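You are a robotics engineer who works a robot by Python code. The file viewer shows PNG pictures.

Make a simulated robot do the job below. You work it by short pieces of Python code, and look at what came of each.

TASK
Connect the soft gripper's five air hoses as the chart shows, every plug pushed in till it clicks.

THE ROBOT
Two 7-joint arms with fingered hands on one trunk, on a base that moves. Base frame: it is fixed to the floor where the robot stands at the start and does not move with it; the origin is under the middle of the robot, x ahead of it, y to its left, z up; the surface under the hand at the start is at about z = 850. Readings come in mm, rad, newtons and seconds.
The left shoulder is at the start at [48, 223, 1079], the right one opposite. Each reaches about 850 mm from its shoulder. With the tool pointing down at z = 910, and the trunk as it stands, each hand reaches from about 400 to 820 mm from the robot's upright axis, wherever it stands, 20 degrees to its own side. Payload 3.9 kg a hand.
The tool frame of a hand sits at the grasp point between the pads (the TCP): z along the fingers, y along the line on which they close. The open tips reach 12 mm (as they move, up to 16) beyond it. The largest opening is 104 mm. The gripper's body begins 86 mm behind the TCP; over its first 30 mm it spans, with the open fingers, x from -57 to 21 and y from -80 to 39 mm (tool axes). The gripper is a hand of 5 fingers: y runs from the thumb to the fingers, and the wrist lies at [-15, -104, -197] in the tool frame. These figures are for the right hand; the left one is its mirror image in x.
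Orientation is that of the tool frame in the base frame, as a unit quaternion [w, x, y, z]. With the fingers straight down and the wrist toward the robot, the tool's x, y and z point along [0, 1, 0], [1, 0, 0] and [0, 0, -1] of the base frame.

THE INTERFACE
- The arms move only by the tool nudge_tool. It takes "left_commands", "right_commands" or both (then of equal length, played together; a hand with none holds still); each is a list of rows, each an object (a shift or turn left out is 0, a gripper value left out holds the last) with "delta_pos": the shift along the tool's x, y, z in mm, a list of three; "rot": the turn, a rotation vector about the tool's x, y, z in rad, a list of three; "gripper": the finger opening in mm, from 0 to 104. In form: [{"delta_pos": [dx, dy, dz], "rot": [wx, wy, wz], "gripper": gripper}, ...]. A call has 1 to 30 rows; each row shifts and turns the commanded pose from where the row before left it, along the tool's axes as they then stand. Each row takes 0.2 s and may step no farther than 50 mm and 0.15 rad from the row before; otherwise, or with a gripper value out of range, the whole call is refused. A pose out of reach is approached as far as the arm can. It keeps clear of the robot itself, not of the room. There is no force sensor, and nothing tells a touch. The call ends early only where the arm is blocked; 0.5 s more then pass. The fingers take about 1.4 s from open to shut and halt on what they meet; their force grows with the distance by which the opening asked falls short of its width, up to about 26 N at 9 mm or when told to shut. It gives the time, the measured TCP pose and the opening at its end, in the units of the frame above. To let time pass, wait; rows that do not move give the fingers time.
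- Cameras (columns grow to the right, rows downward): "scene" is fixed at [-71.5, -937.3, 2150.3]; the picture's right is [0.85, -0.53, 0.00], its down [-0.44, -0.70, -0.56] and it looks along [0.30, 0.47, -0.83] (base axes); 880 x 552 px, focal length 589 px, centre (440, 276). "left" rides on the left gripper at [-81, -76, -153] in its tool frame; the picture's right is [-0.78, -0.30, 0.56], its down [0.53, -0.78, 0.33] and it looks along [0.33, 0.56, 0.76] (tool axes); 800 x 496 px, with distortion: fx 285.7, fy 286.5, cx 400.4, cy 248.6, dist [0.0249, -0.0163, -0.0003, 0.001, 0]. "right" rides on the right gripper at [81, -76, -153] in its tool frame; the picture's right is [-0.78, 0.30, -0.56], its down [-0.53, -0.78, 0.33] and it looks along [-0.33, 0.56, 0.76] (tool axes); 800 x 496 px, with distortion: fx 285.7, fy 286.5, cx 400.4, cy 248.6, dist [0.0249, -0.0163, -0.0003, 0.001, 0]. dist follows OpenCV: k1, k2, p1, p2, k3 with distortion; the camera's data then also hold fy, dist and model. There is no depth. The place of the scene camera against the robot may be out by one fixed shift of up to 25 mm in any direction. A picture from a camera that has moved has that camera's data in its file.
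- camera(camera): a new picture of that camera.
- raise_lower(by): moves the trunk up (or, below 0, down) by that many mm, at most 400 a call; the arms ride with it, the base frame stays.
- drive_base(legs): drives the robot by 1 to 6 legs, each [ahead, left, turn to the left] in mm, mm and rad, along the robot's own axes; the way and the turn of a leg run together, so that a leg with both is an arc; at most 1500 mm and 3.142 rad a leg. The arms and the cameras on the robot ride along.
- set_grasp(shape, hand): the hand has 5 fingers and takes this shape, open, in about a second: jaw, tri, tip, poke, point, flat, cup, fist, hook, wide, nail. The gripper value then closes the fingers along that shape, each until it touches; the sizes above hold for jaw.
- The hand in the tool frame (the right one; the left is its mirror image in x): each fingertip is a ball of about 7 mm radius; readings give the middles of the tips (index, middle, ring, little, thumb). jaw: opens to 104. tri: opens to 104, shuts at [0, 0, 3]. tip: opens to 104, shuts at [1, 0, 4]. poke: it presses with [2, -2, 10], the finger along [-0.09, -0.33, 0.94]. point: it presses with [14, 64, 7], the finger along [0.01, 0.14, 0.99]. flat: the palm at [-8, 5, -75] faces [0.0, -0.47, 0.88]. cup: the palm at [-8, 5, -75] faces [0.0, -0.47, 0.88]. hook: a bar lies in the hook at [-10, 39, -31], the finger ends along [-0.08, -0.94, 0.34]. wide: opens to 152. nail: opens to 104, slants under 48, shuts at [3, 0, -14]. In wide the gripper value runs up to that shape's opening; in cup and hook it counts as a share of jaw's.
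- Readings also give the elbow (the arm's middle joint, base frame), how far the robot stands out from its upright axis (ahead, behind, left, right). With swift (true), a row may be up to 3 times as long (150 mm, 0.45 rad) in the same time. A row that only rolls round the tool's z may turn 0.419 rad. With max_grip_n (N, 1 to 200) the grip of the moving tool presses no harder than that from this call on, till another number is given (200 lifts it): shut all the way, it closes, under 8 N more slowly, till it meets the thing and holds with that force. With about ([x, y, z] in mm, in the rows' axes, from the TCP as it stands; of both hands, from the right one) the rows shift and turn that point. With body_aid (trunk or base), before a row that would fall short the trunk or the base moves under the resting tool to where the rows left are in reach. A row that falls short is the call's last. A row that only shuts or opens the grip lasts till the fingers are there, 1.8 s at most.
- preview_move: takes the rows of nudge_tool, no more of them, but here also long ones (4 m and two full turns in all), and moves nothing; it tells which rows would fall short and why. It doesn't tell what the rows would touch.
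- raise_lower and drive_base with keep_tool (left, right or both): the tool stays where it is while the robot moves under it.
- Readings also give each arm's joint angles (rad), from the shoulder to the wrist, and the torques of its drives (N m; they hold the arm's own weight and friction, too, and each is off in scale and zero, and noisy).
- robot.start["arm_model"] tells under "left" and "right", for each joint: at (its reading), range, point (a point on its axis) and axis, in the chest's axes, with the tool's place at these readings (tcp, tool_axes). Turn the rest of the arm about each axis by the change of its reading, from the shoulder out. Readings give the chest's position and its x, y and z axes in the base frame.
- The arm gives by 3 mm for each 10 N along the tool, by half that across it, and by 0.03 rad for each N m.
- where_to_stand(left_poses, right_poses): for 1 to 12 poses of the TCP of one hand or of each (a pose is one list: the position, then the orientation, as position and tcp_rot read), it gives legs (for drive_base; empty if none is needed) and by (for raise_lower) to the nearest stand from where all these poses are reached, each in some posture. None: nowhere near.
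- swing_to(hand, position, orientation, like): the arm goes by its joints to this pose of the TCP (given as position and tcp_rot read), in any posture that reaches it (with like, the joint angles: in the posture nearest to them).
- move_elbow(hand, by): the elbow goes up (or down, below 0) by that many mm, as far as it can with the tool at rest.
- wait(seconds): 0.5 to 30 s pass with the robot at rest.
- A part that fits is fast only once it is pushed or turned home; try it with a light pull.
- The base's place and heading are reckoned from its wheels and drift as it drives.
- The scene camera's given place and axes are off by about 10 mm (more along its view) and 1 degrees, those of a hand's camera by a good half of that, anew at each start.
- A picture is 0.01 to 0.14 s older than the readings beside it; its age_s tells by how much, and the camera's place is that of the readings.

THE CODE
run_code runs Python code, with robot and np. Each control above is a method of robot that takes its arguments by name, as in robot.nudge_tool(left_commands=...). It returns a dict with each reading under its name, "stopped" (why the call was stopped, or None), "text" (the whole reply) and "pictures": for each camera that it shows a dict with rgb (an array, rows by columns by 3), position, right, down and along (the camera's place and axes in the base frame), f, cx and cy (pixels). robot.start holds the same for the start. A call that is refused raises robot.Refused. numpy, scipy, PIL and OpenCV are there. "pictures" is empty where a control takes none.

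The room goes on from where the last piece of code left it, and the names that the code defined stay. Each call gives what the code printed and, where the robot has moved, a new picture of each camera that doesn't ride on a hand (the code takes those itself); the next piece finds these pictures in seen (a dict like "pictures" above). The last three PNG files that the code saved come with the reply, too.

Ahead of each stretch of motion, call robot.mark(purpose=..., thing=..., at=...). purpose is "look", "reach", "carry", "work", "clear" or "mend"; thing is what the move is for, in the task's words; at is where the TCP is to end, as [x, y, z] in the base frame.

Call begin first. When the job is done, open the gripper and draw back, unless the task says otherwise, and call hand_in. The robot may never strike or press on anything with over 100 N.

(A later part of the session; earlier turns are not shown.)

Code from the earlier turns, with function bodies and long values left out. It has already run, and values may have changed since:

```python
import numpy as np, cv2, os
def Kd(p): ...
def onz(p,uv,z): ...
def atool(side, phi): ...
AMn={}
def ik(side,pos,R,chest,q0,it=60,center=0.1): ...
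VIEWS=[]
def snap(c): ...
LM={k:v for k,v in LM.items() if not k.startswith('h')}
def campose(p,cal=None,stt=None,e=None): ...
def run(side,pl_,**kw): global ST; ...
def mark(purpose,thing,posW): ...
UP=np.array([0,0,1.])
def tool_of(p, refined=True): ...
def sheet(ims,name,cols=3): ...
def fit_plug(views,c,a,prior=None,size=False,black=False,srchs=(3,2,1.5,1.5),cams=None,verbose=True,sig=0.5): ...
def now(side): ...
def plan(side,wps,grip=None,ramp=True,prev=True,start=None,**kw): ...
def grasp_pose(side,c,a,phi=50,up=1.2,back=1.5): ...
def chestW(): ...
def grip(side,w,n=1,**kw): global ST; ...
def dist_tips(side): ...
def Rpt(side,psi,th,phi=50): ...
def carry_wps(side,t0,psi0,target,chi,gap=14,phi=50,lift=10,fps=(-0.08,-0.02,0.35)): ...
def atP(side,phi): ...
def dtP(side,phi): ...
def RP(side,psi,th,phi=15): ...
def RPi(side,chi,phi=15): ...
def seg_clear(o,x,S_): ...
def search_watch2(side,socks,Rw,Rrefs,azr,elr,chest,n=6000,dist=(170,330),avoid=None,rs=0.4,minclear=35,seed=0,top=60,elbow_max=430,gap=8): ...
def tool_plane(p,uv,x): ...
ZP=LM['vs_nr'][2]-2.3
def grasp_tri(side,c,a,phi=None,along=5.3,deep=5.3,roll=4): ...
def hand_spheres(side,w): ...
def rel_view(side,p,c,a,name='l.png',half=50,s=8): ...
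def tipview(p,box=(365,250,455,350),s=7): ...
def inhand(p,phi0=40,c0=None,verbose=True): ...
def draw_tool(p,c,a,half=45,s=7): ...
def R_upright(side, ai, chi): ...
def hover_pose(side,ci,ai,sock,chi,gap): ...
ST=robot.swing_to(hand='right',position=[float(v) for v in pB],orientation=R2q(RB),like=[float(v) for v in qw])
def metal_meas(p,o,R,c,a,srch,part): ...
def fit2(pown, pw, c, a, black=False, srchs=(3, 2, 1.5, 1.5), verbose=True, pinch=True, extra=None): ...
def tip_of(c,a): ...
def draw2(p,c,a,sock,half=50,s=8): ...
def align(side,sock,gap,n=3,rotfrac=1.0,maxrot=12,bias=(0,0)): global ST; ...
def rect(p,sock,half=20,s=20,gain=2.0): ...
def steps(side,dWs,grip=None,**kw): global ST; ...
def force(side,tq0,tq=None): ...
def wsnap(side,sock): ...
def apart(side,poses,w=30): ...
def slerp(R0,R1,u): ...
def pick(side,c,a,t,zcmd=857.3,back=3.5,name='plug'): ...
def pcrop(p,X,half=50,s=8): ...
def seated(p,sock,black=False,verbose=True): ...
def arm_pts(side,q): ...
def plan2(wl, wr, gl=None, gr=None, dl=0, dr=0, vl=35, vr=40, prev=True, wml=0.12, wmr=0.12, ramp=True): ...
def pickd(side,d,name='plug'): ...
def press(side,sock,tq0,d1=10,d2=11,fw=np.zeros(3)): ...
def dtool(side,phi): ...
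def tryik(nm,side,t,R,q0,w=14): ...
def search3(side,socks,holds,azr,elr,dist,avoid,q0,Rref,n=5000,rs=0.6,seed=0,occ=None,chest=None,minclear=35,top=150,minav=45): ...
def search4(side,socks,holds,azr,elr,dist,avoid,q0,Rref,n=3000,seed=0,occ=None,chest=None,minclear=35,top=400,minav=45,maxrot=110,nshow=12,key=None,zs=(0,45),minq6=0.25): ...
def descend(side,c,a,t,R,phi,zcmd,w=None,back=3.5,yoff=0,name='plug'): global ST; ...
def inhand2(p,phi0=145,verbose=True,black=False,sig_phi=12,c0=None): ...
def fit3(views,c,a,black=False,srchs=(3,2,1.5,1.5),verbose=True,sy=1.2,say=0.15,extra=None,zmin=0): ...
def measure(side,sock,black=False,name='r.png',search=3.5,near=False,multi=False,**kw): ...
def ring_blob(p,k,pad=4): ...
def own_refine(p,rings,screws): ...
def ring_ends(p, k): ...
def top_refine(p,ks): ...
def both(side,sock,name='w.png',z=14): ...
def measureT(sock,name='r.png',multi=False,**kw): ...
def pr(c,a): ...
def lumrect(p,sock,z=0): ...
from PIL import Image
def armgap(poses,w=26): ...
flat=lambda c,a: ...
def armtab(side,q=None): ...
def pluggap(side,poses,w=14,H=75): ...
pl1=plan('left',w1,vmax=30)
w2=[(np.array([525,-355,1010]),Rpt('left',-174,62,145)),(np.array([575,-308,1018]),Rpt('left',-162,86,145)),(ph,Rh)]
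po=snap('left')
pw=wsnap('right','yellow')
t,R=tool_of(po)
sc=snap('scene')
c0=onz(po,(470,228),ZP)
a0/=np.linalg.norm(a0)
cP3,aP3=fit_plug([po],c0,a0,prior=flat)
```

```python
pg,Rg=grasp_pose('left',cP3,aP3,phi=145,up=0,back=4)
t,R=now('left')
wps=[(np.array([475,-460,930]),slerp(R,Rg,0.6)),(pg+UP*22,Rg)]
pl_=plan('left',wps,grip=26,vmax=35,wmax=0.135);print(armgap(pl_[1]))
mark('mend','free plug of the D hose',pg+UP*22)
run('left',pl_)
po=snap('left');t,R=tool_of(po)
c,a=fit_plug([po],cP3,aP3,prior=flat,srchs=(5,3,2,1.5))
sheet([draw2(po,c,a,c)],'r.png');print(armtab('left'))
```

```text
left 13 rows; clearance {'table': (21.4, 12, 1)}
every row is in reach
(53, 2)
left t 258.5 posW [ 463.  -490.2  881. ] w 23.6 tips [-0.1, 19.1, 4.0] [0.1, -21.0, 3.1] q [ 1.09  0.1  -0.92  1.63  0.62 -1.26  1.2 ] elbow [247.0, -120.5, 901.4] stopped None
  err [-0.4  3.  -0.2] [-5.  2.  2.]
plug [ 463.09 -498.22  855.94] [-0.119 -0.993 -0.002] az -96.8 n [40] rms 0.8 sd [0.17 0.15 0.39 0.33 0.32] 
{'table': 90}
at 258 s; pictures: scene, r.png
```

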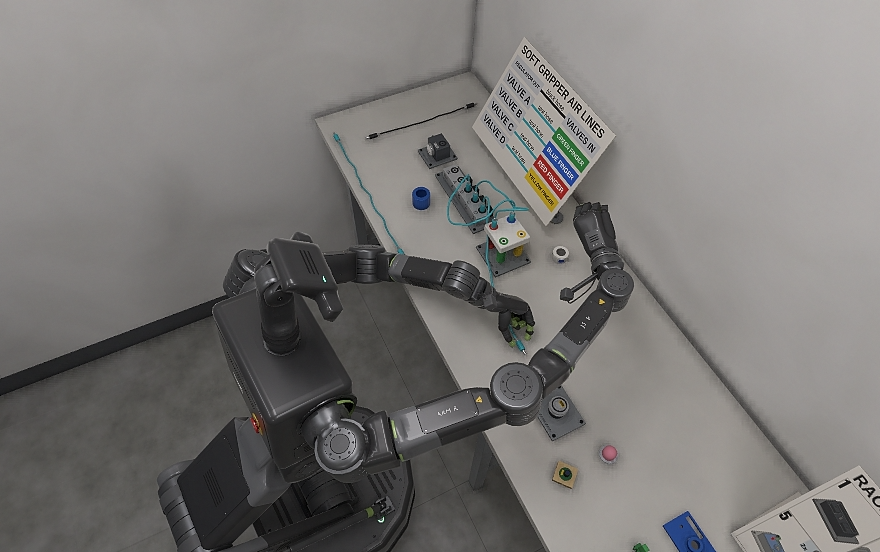

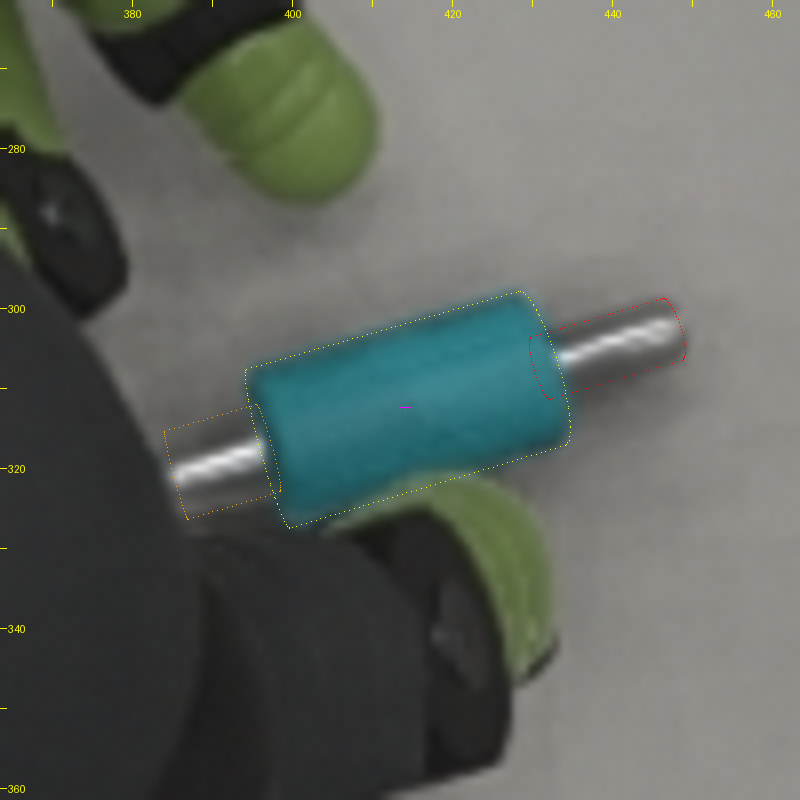

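```python
descend('left',c,a,t,R,145,857.6,w=22,back=4,yoff=-0.3,name='free plug of the D hose')
grip('left',0,n=6,max_grip_n=6);print('D',dist_tips('left'))
po=snap('left');t,R=tool_of(po)
sheet([pcrop(po,t),pcrop(VIEWS[105],tool_of(VIEWS[105])[0]),pcrop(VIEWS[148],tool_of(VIEWS[148])[0]),pcrop(VIEWS[185],tool_of(VIEWS[185])[0])],'r.png',2)
```

```text
down [  0.2  -0.6 -20.7]
left t 259.8 posW [ 463.1 -491.2  862.7] w 21.2 tips [-0.2, 18.0, 4.1] [-0.9, -19.4, 3.4] q [ 1.06  0.1  -0.94  1.61  0.59 -1.22  1.19] elbow [241.1, -118.0, 893.9] stopped None
(array([ 0.7, -0.2,  3.9]), 4.0)
left t 261.7 posW [ 464.3 -492.1  861.9] w 8.1 tips [-1.7, 9.2, 3.9] [-1.9, -12.7, 3.7] q [ 1.06  0.1  -0.94  1.61  0.59 -1.22  1.19] elbow [238.5, -116.5, 893.8] stopped None
D 21.9
at 262 s; pictures: scene, r.png
```

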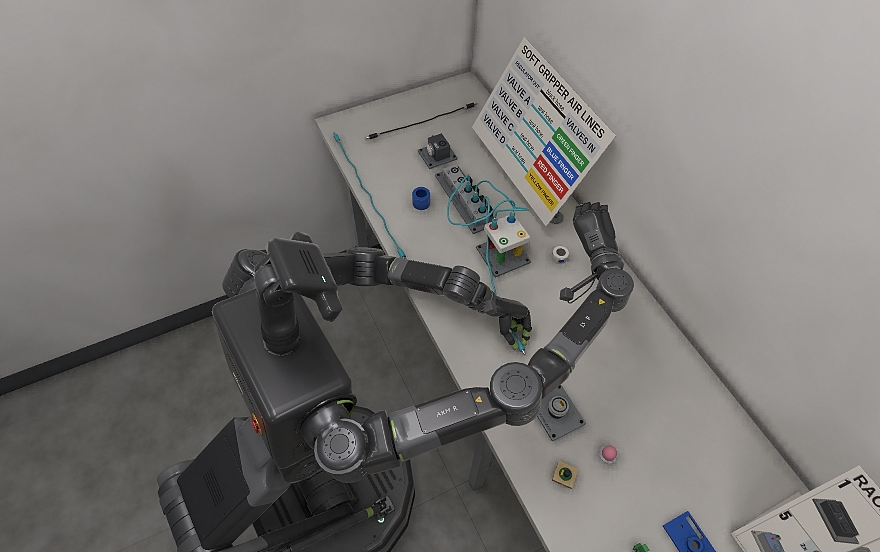

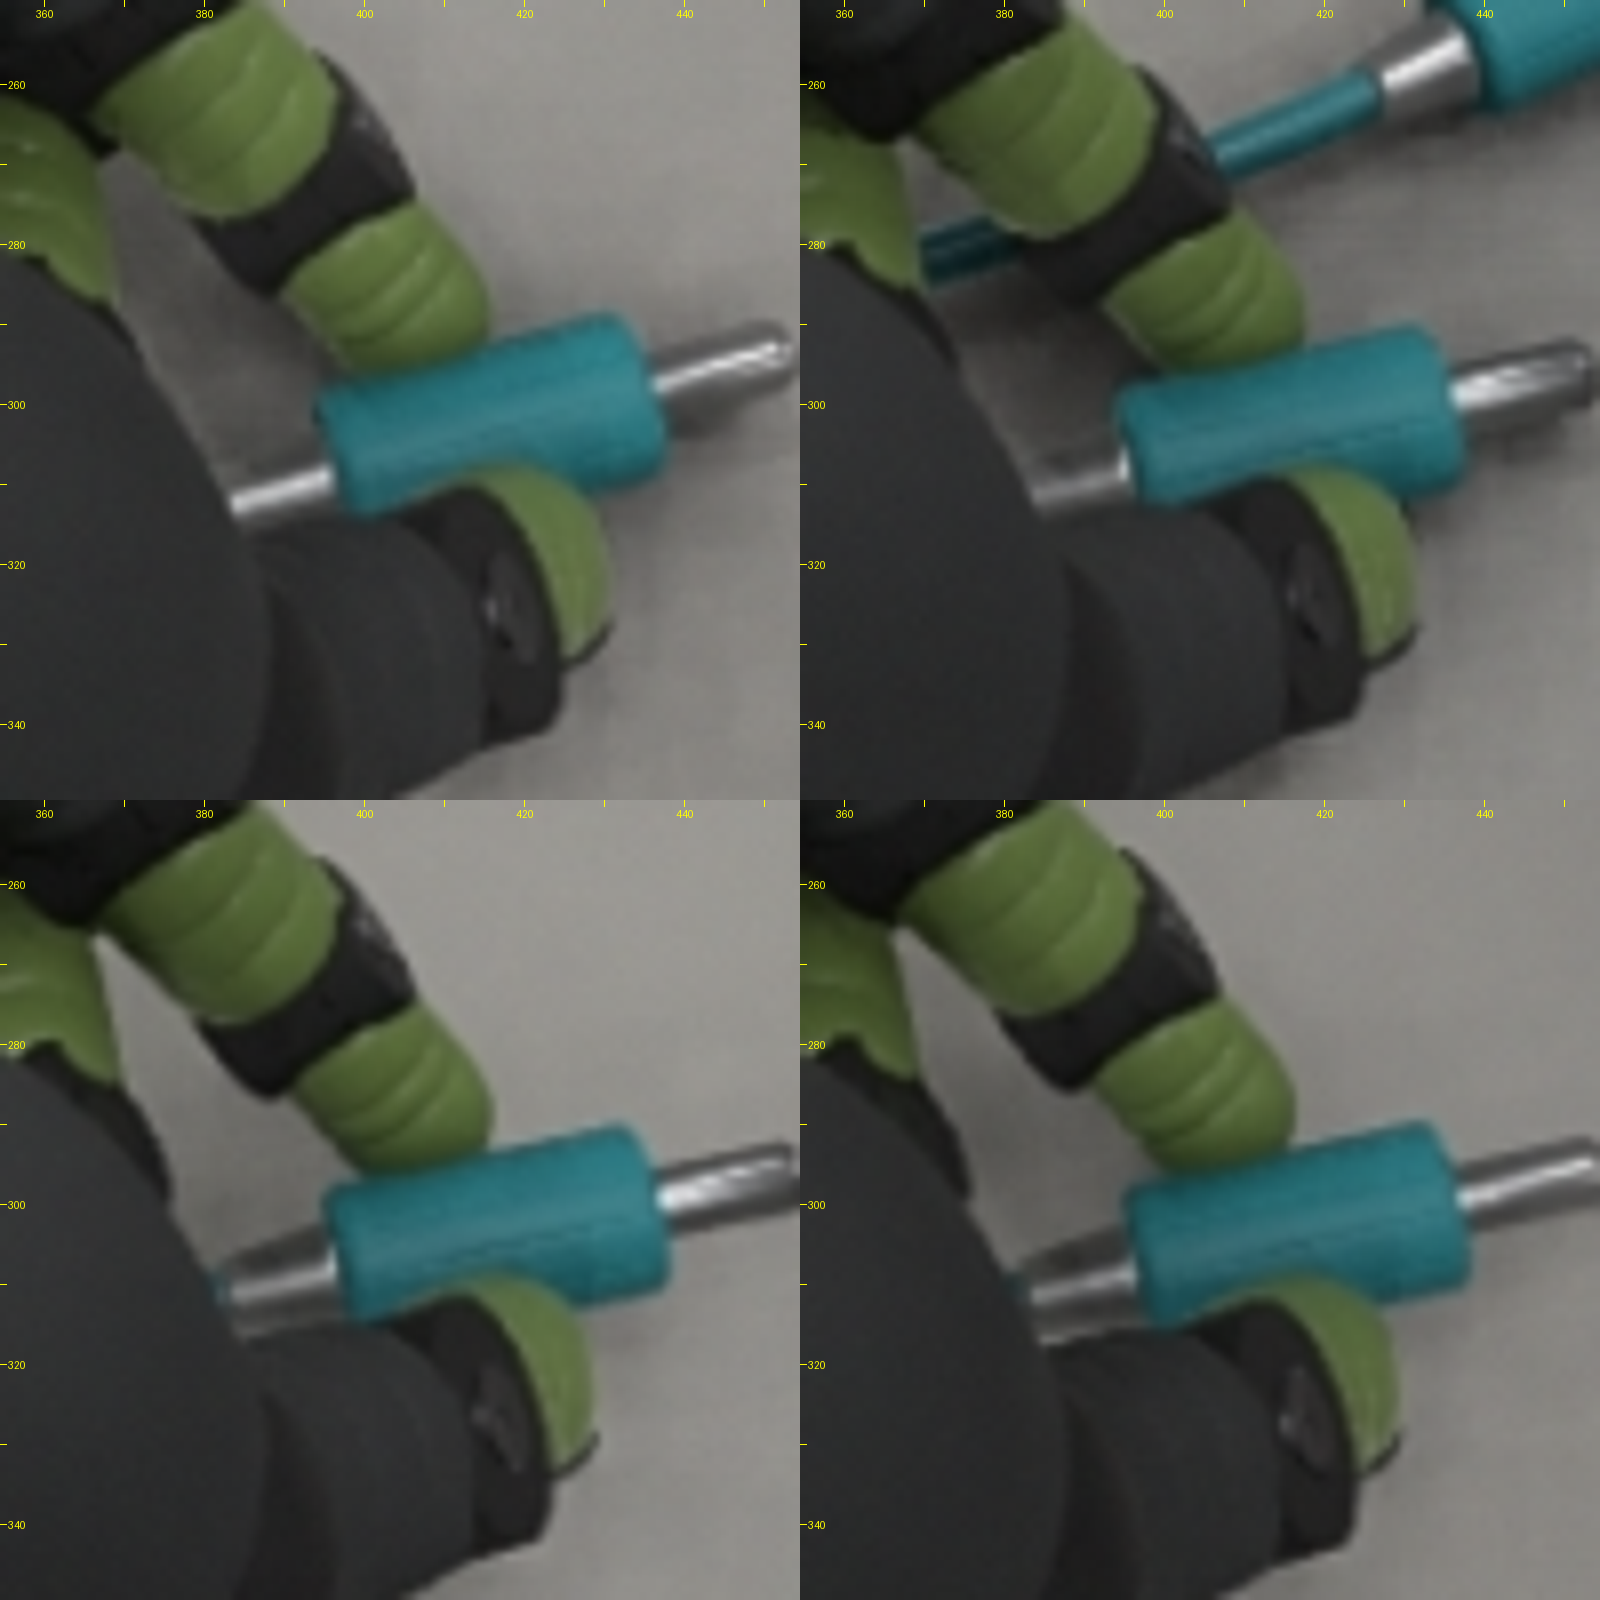

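```python
mark('carry','plug of the D hose to the yellow port',LM['yellow']+UP*45)
steps('left',[UP*4,UP*8,UP*9,UP*9],grip=0,max_grip_n=8);print('D',dist_tips('left'))
po=snap('left');t,R=tool_of(po)
sheet([pcrop(po,t),pcrop(VIEWS[148],tool_of(VIEWS[148])[0])],'r.png',2)
w1=[(np.array([440,-450,925]),Rpt('left',-135,10,145)),(np.array([440,-385,972]),Rpt('left',-165,35,145))]
pl1=plan('left',w1,vmax=25,wmax=0.1);print(armgap(pl1[1]))
```

```text
left t 263.3 posW [ 462.7 -492.3  891.8] w 8.5 tips [-1.0, 10.7, 4.6] [-0.9, -12.6, 2.0] q [ 1.11  0.09 -0.92  1.63  0.62 -1.28  1.2 ] elbow [252.6, -122.9, 907.2] stopped None
  asked [ 0.  0. 30.] moved [-0.54  0.7  30.96] turn [ 3. -1.  1.] tq [15.3, -2.79, 4.73, 3.45, -0.37, 1.08, -0.05]
D 23.4
left 16 rows; clearance {'table': (32.3, 0, 1)}
every row is in reach
(80, 10)
at 263 s; pictures: scene, r.png
```

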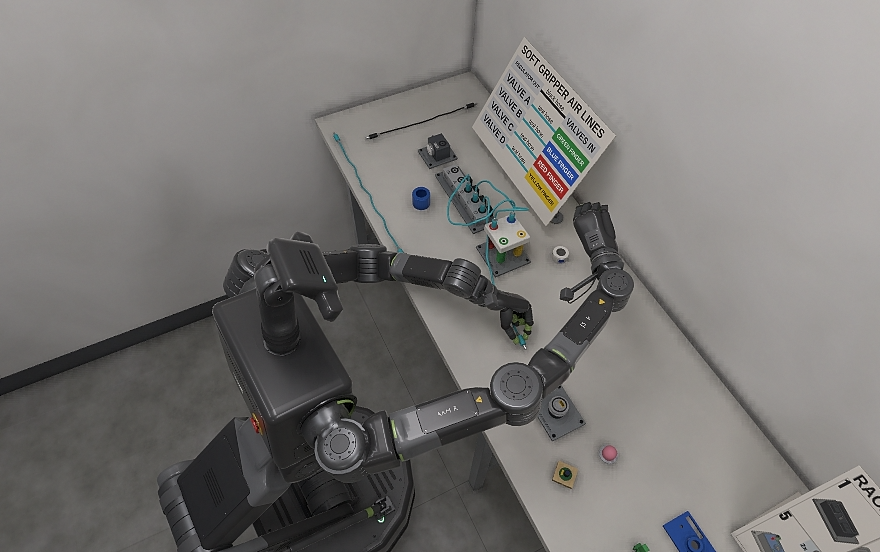

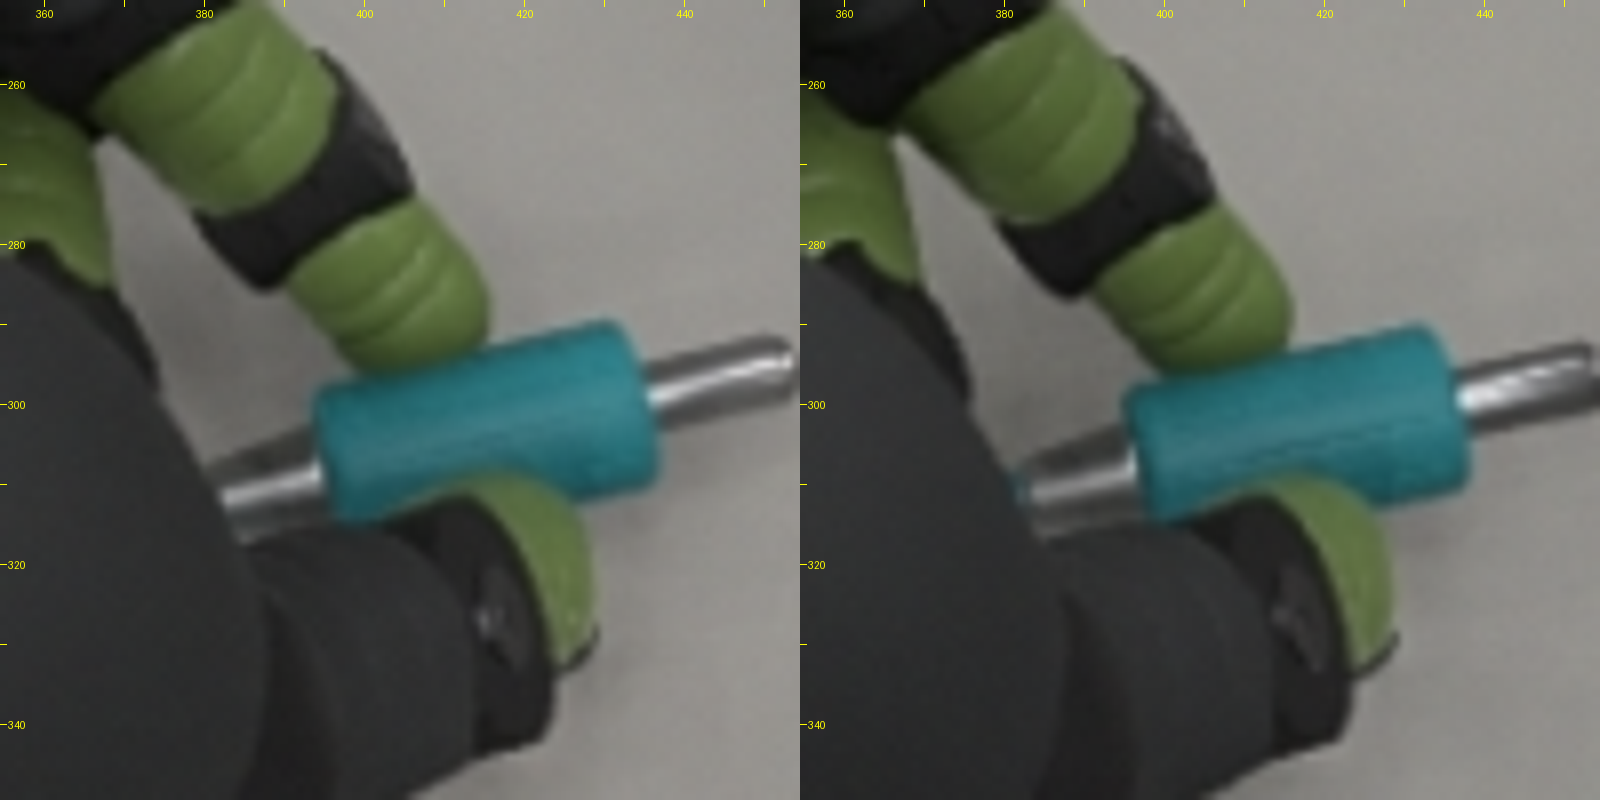

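```python
p0=po;c_0,a_0=inhand(p0,145,c0=np.array([-3,-1.5,7.]))
pl1=plan('left',[(np.array([452,-472,908]),Rpt('left',-115,5,145)),(np.array([440,-430,940]),Rpt('left',-143,17,145))],vmax=25,wmax=0.1,prev=False)
run('left',pl1);print('D',dist_tips('left'))
po=snap('left');t,R=tool_of(po);c_1,a_1=inhand(po,145,c0=c_0)
sheet([pcrop(p0,tool_of(p0)[0]),pcrop(po,t)],'r.png',2)
Image.fromarray(po['rgb']).resize((1200,744),Image.LANCZOS).save('a.png')
```

```text
in hand c [-1.7 -0.3  9.2] a [-0.522  0.005  0.853] phi 121.4 along 5.5 out -2.5
left t 265.8 posW [ 440.  -429.7  940.9] w 6.3 tips [-1.0, 10.7, 4.6] [-2.3, -12.8, 4.0] q [ 1.35  0.18 -0.88  1.46  1.28 -1.42  0.23] elbow [280.4, -92.0, 979.8] stopped None
  err [-0.   0.3  0.9] [-1.  1.  5.]
D 23.5
in hand c [-0.8  0.4 12.8] a [-0.791  0.133  0.598] phi 142.9 along 4.7 out -7.2
at 266 s; pictures: scene, r.png, a.png
```

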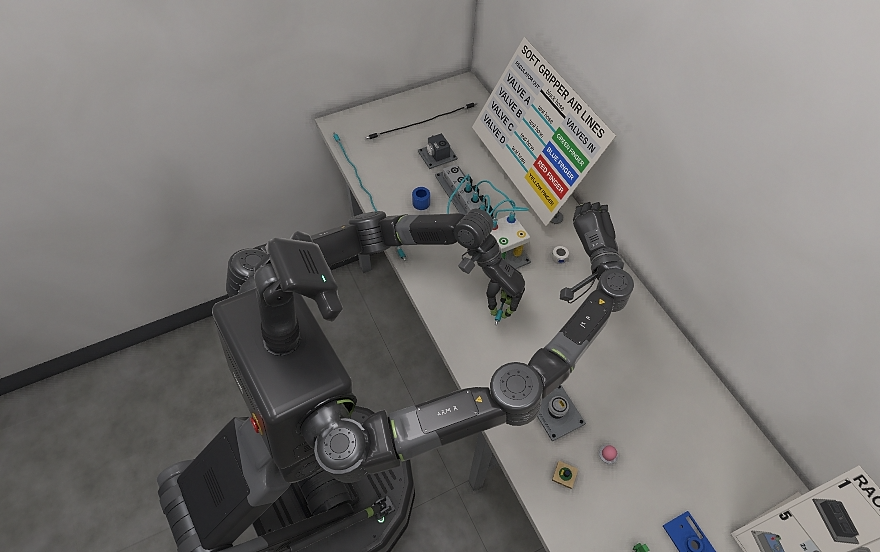

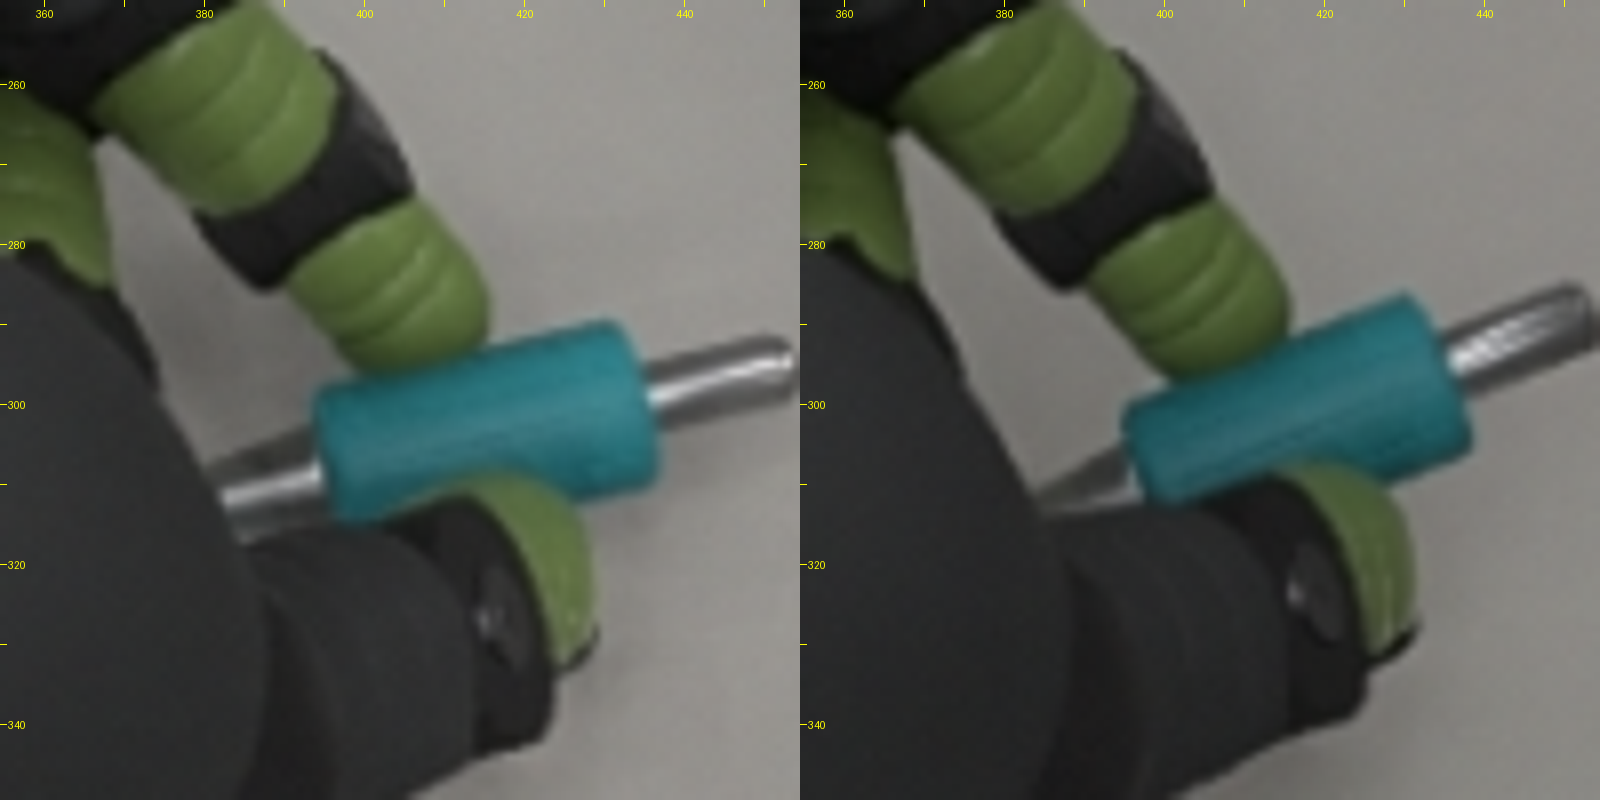

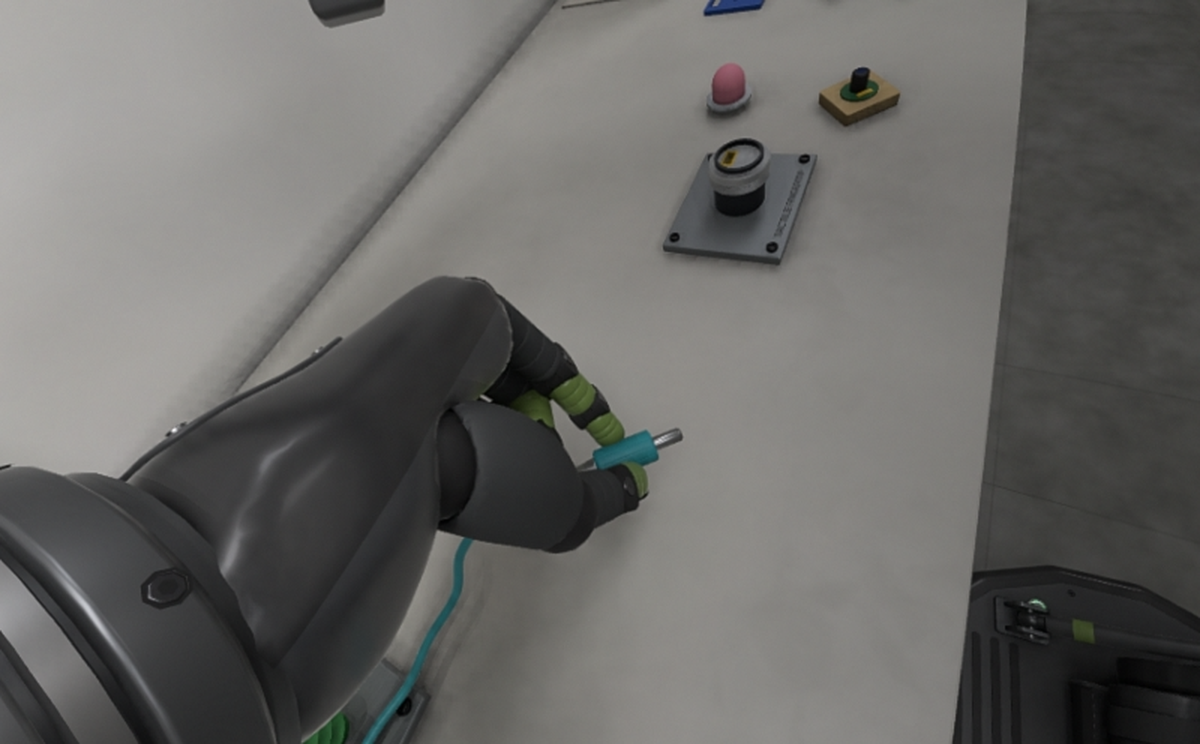

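```python
ph,Rh=hover_pose('left',np.array([-3,-1.8,7.]),atool('left',149),'yellow',33,17)
w2=[(np.array([458,-385,985]),Rpt('left',-146,45,145)),(np.array([520,-338,1015]),Rpt('left',-147,72,145)),(np.array([575,-305,1018]),Rpt('left',-147,88,145)),(ph,Rh)]
pl2=plan('left',w2,vmax=28,wmax=0.11);print(armgap(pl2[1]),pluggap('left',pl2[1]),ph)
q=ST['left_joint angles']
for ps in pl2[1][::2]:
    q,e,m,pts=ik('left',*ps,chestW(),q,center=0.02);print(q.round(2),round(e,1),round(m,2),pts[3].round(),armtab('left',q))
```

```text
left 15 rows; clearance {'stand': (38.7, 14, 1)}
every row is in reach
(79, 1) {'blue': (35, 34), 'red': (45, 35)} [ 608.07  -281.977 1007.801]
[ 1.42  0.22 -0.98  1.48  1.33 -1.37  0.25] 0.0 0.62 [284. -74. 998.] {}
[ 1.54  0.27 -1.08  1.55  1.3  -1.35  0.26] 0.0 0.65 [ 288.  -57. 1035.] {}
[ 1.65  0.32 -1.19  1.62  1.25 -1.35  0.24] 0.0 0.66 [ 287.  -44. 1070.] {}
[ 1.75  0.35 -1.28  1.67  1.16 -1.33  0.22] 0.0 0.67 [ 284.  -35. 1099.] {}
[ 1.81  0.37 -1.36  1.67  1.04 -1.3   0.16] 0.0 0.7 [ 281.  -30. 1116.] {}
[ 1.82  0.38 -1.44  1.67  0.87 -1.25  0.11] 0.0 0.75 [ 279.  -25. 1119.] {}
[ 1.8   0.4  -1.49  1.63  0.68 -1.18  0.05] 0.0 0.8 [ 278.  -19. 1109.] {}
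[ 1.75  0.42 -1.5   1.58  0.57 -1.11  0.01] 0.0 0.82 [ 277.  -14. 1094.] {}
at 266 s; pictures: scene
```

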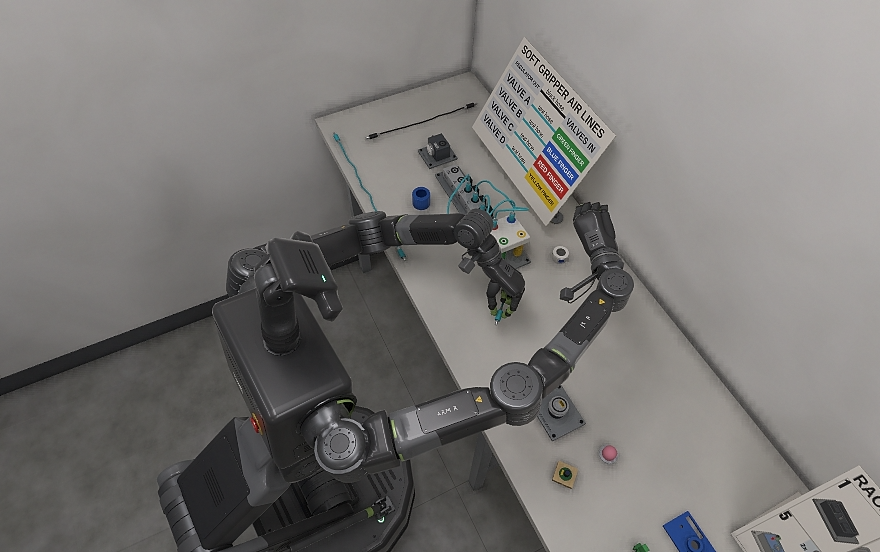

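```python
w2=[(np.array([456,-388,985]),Rpt('left',-146,45,145)),(np.array([500,-345,1020]),Rpt('left',-147,74,145))]
pl2=plan('left',w2,vmax=28,wmax=0.11,prev=False);run('left',pl2);print('D',dist_tips('left'))
p0=po;po=snap('left');pw=snap('right');t,R=tool_of(po)
sheet([pcrop(p0,tool_of(p0)[0]),pcrop(po,t)],'r.png',2)
Image.fromarray(po['rgb']).resize((1200,744),Image.LANCZOS).save('a.png')
Image.fromarray(pw['rgb'][:300,:400]).resize((1200,900),Image.LANCZOS).save('b.png')
```

```text
left t 268.7 posW [ 500.  -342.2 1021.8] w 6.8 tips [-1.0, 10.7, 4.6] [-1.4, -10.8, 3.3] q [ 1.62  0.31 -1.13  1.76  0.78 -1.51  0.04] elbow [287.6, -51.1, 1063.7] stopped None
  err [0.  2.8 1.8] [-1. -2.  2.]
D 21.5
at 269 s; pictures: scene, r.png, a.png, b.png
```

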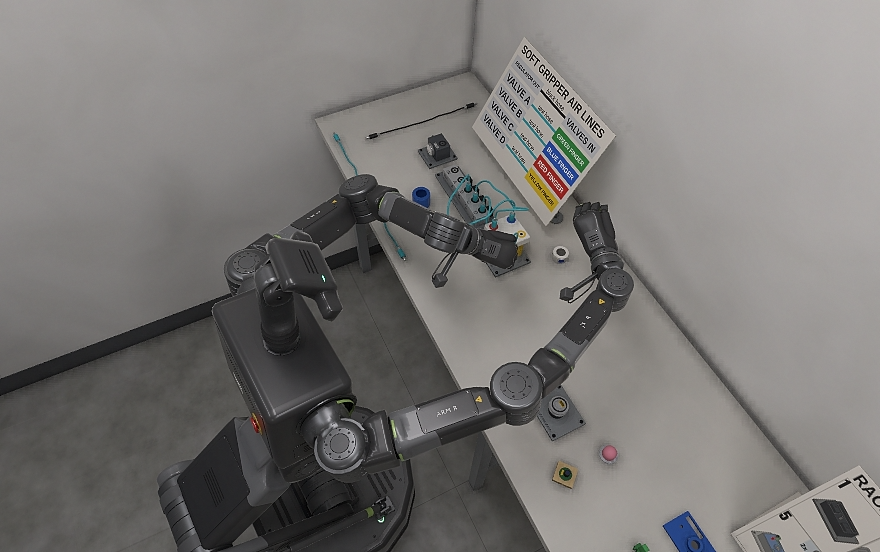

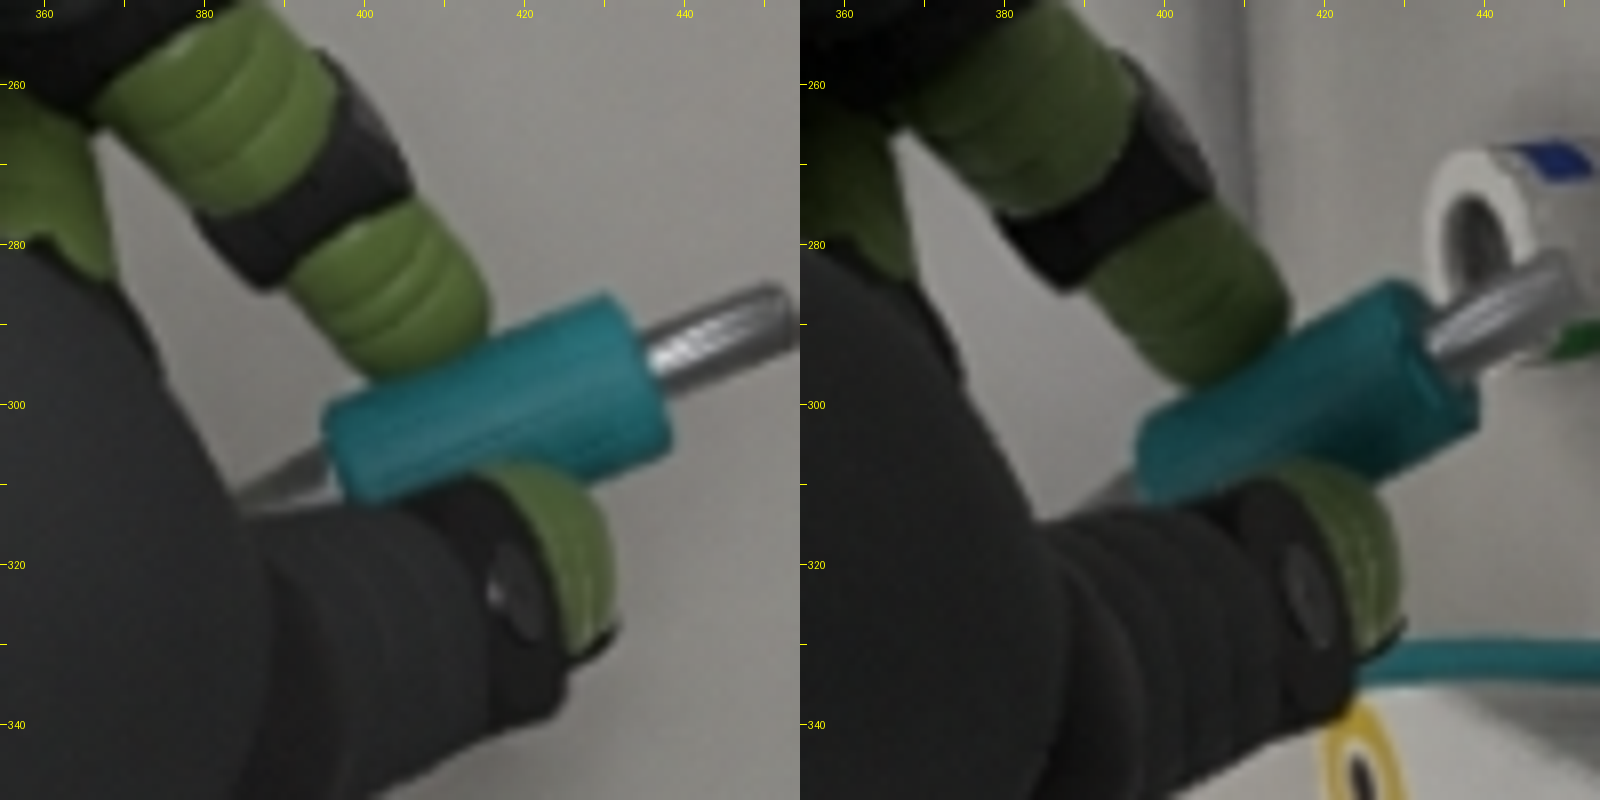

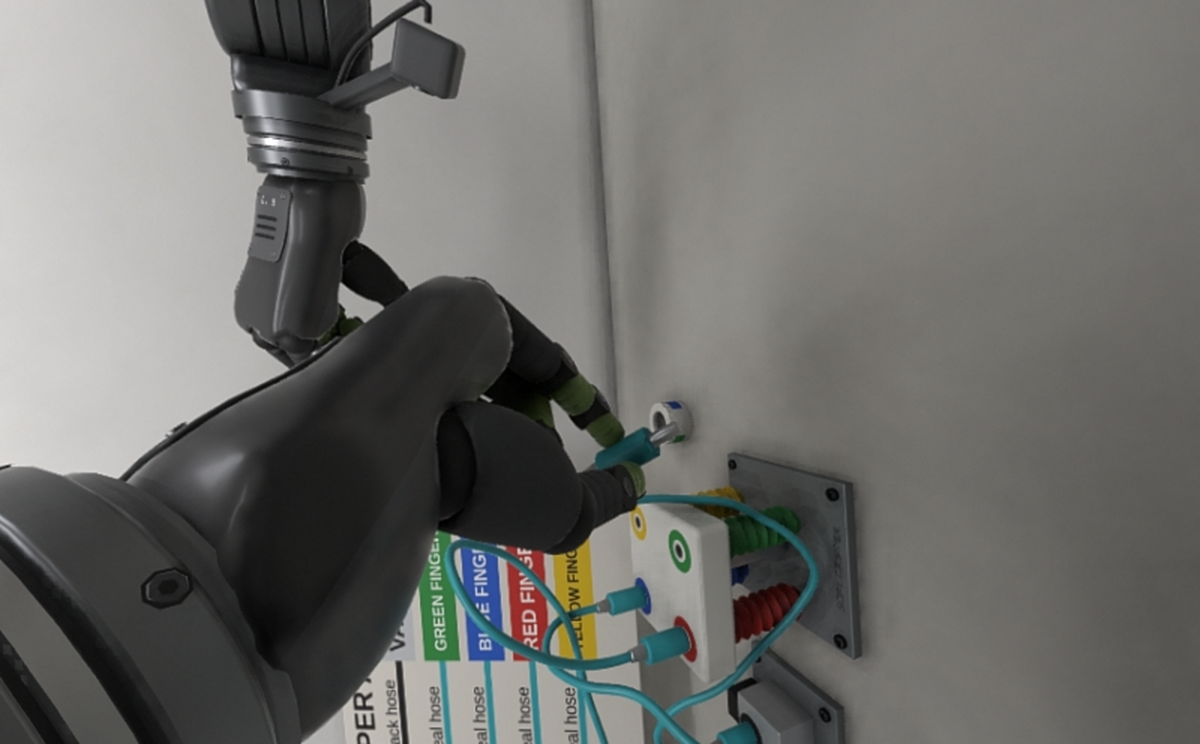

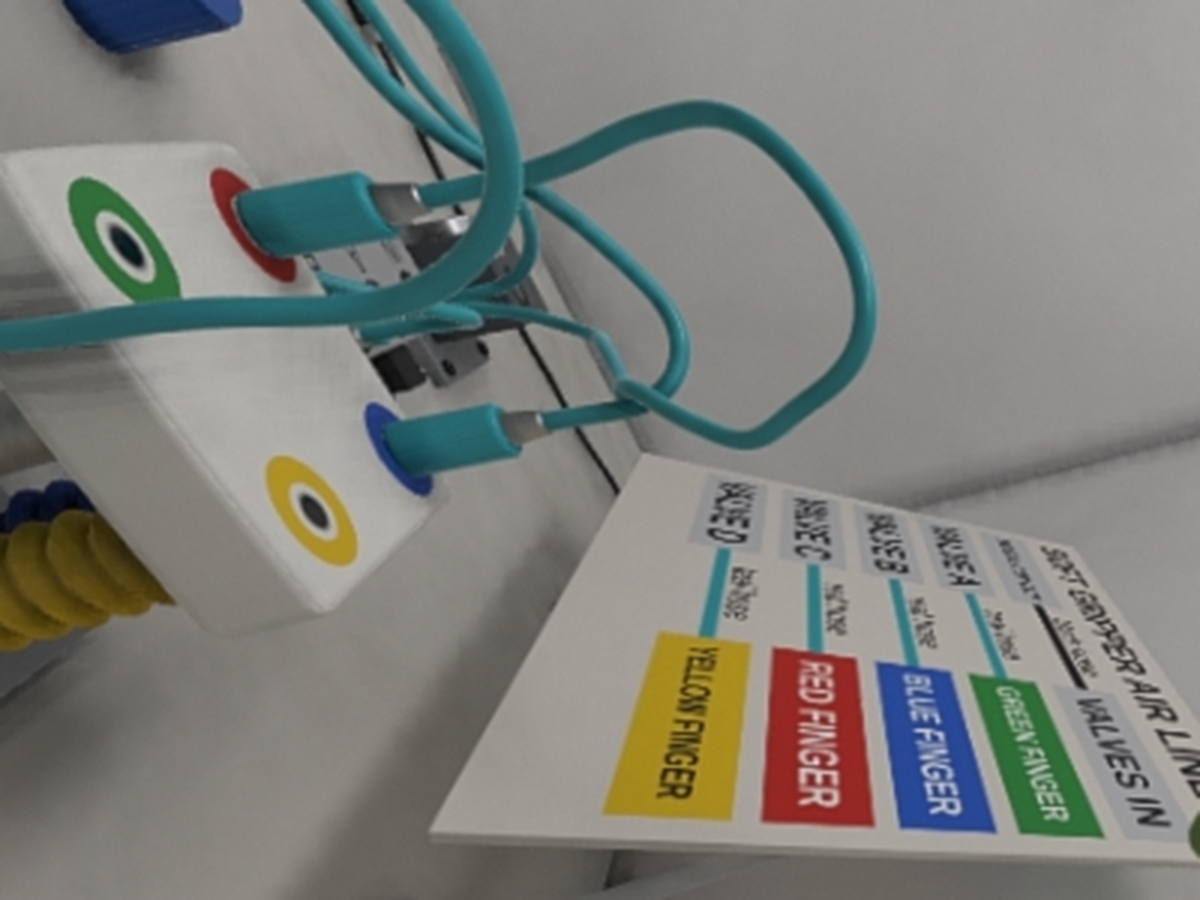

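```python
top_refine(po,['green']);pw=wsnap('right','none')
def tri2(pa,ua,pb,ub):
    (o1,v1),(o2,v2)=[(campose(p)[0],campose(p)[1]@np.r_[cv2.undistortPoints(np.array([[u]],float),*Kd(p))[0,0],1]) for p,u in((pa,ua),(pb,ub))]
    v1/=np.linalg.norm(v1);v2/=np.linalg.norm(v2);s=np.linalg.lstsq(np.c_[v1,-v2],o2-o1,rcond=None)[0];A,B=o1+s[0]*v1,o2+s[1]*v2
    return (A+B)/2,np.linalg.norm(A-B)
def curve_tri(pa,A,pb,B):
    B=np.array(B,float);Bd=np.concatenate([np.linspace(B[i],B[i+1],20) for i in range(len(B)-1)])
    for u in A:
        r=[tri2(pa,u,pb,b) for b in Bd];j=np.argmin([x[1] for x in r]);print(u,r[j][0].round(),round(r[j][1],1),Bd[j].round())
curve_tri(pw,[(2,111),(30,106),(60,104),(110,103),(140,95),(165,75),(168,45),(145,3)],po,np.array([(600,498),(645,499),(700,500),(750,512),(790,535),(812,575),(780,625),(740,675),(690,705)])/1.5)
for ph0 in(160,175,190):
    a0=atool('left',ph0)+np.array([0,0.2,0]);inhand(po,ph0,c0=np.array([-4,0,5.]))
```

```text
  view 193 n 1 res [0.2] e [-1.7 -0.4  0.4] [-0.29  1.02 -0.31]
  view 195 n 3 res [0.2 0.4 0.9] e [0.5 1.1 0.8] [ 0.21 -1.98 -1.79]
(2, 111) [ 576. -196.  884.] 0.1 [516. 422.]
(30, 106) [ 579. -186.  898.] 0.4 [505. 436.]
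(60, 104) [ 568. -304.  977.] 0.5 [427. 333.]
(110, 103) [ 571. -308.  998.] 0.2 [403. 332.]
(140, 95) [ 569. -308. 1008.] 10.8 [400. 332.]
(165, 75) [ 560. -310. 1018.] 23.6 [400. 332.]
(168, 45) [ 548. -313. 1024.] 27.5 [400. 332.]
(145, 3) [ 532. -316. 1027.] 21.7 [400. 332.]
in hand c [-1.9  1.8  8.8] a [-0.846 -0.113  0.521] phi 148.4 along 2.9 out -3.8
in hand c [-4.6 -0.1  5.1] a [-0.895 -0.177  0.409] phi 155.5 along 3.5 out 0.4
in hand c [ 1.1  2.6 17.5] a [-0.981 -0.091 -0.173] phi -170.0 along -4.9 out -12.9
at 269 s; pictures: none, as the robot has not moved
```

```python
w2=[(np.array([555,-312,1018]),Rpt('left',-148,90,145)),(np.array([607,-283,1012]),Rpt('left',-150,98,145))]
pl2=plan('left',w2,vmax=22,wmax=0.09);print(armgap(pl2[1]),pluggap('left',pl2[1]))
run('left',pl2,max_grip_n=9);print('D',dist_tips('left'))
p0=po;po=snap('left');pw=wsnap('right','yellow');t,R=tool_of(po)
sheet([pcrop(pw,t-UP*10),pcrop(po,t)],'r.png',2)
Image.fromarray(po['rgb']).resize((1200,744),Image.LANCZOS).save('a.png')
Image.fromarray(pw['rgb'][:300,:400]).resize((1200,900),Image.LANCZOS).save('b.png')
```

```text
left 8 rows; clearance {}
every row is in reach
(99, 5) {'blue': (38, 35), 'red': (47, 34)}
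left t 271.7 posW [ 608.  -280.2 1012.5] w 0.1 tips [-1.7, 5.2, 4.5] [0.0, -6.3, 2.2] q [ 1.58  0.43 -1.29  1.64  0.44 -1.14 -0.17] elbow [275.5, -13.2, 1045.9] stopped None
  err [1.  2.8 0.5] [-5. -4.  1.]
D 11.9
  view 197 n 1 res [0.2] e [ 1.8 -1.6  1.3] [-0.26 -1.51 -1.27]
at 272 s; pictures: scene, r.png, a.png, b.png
```

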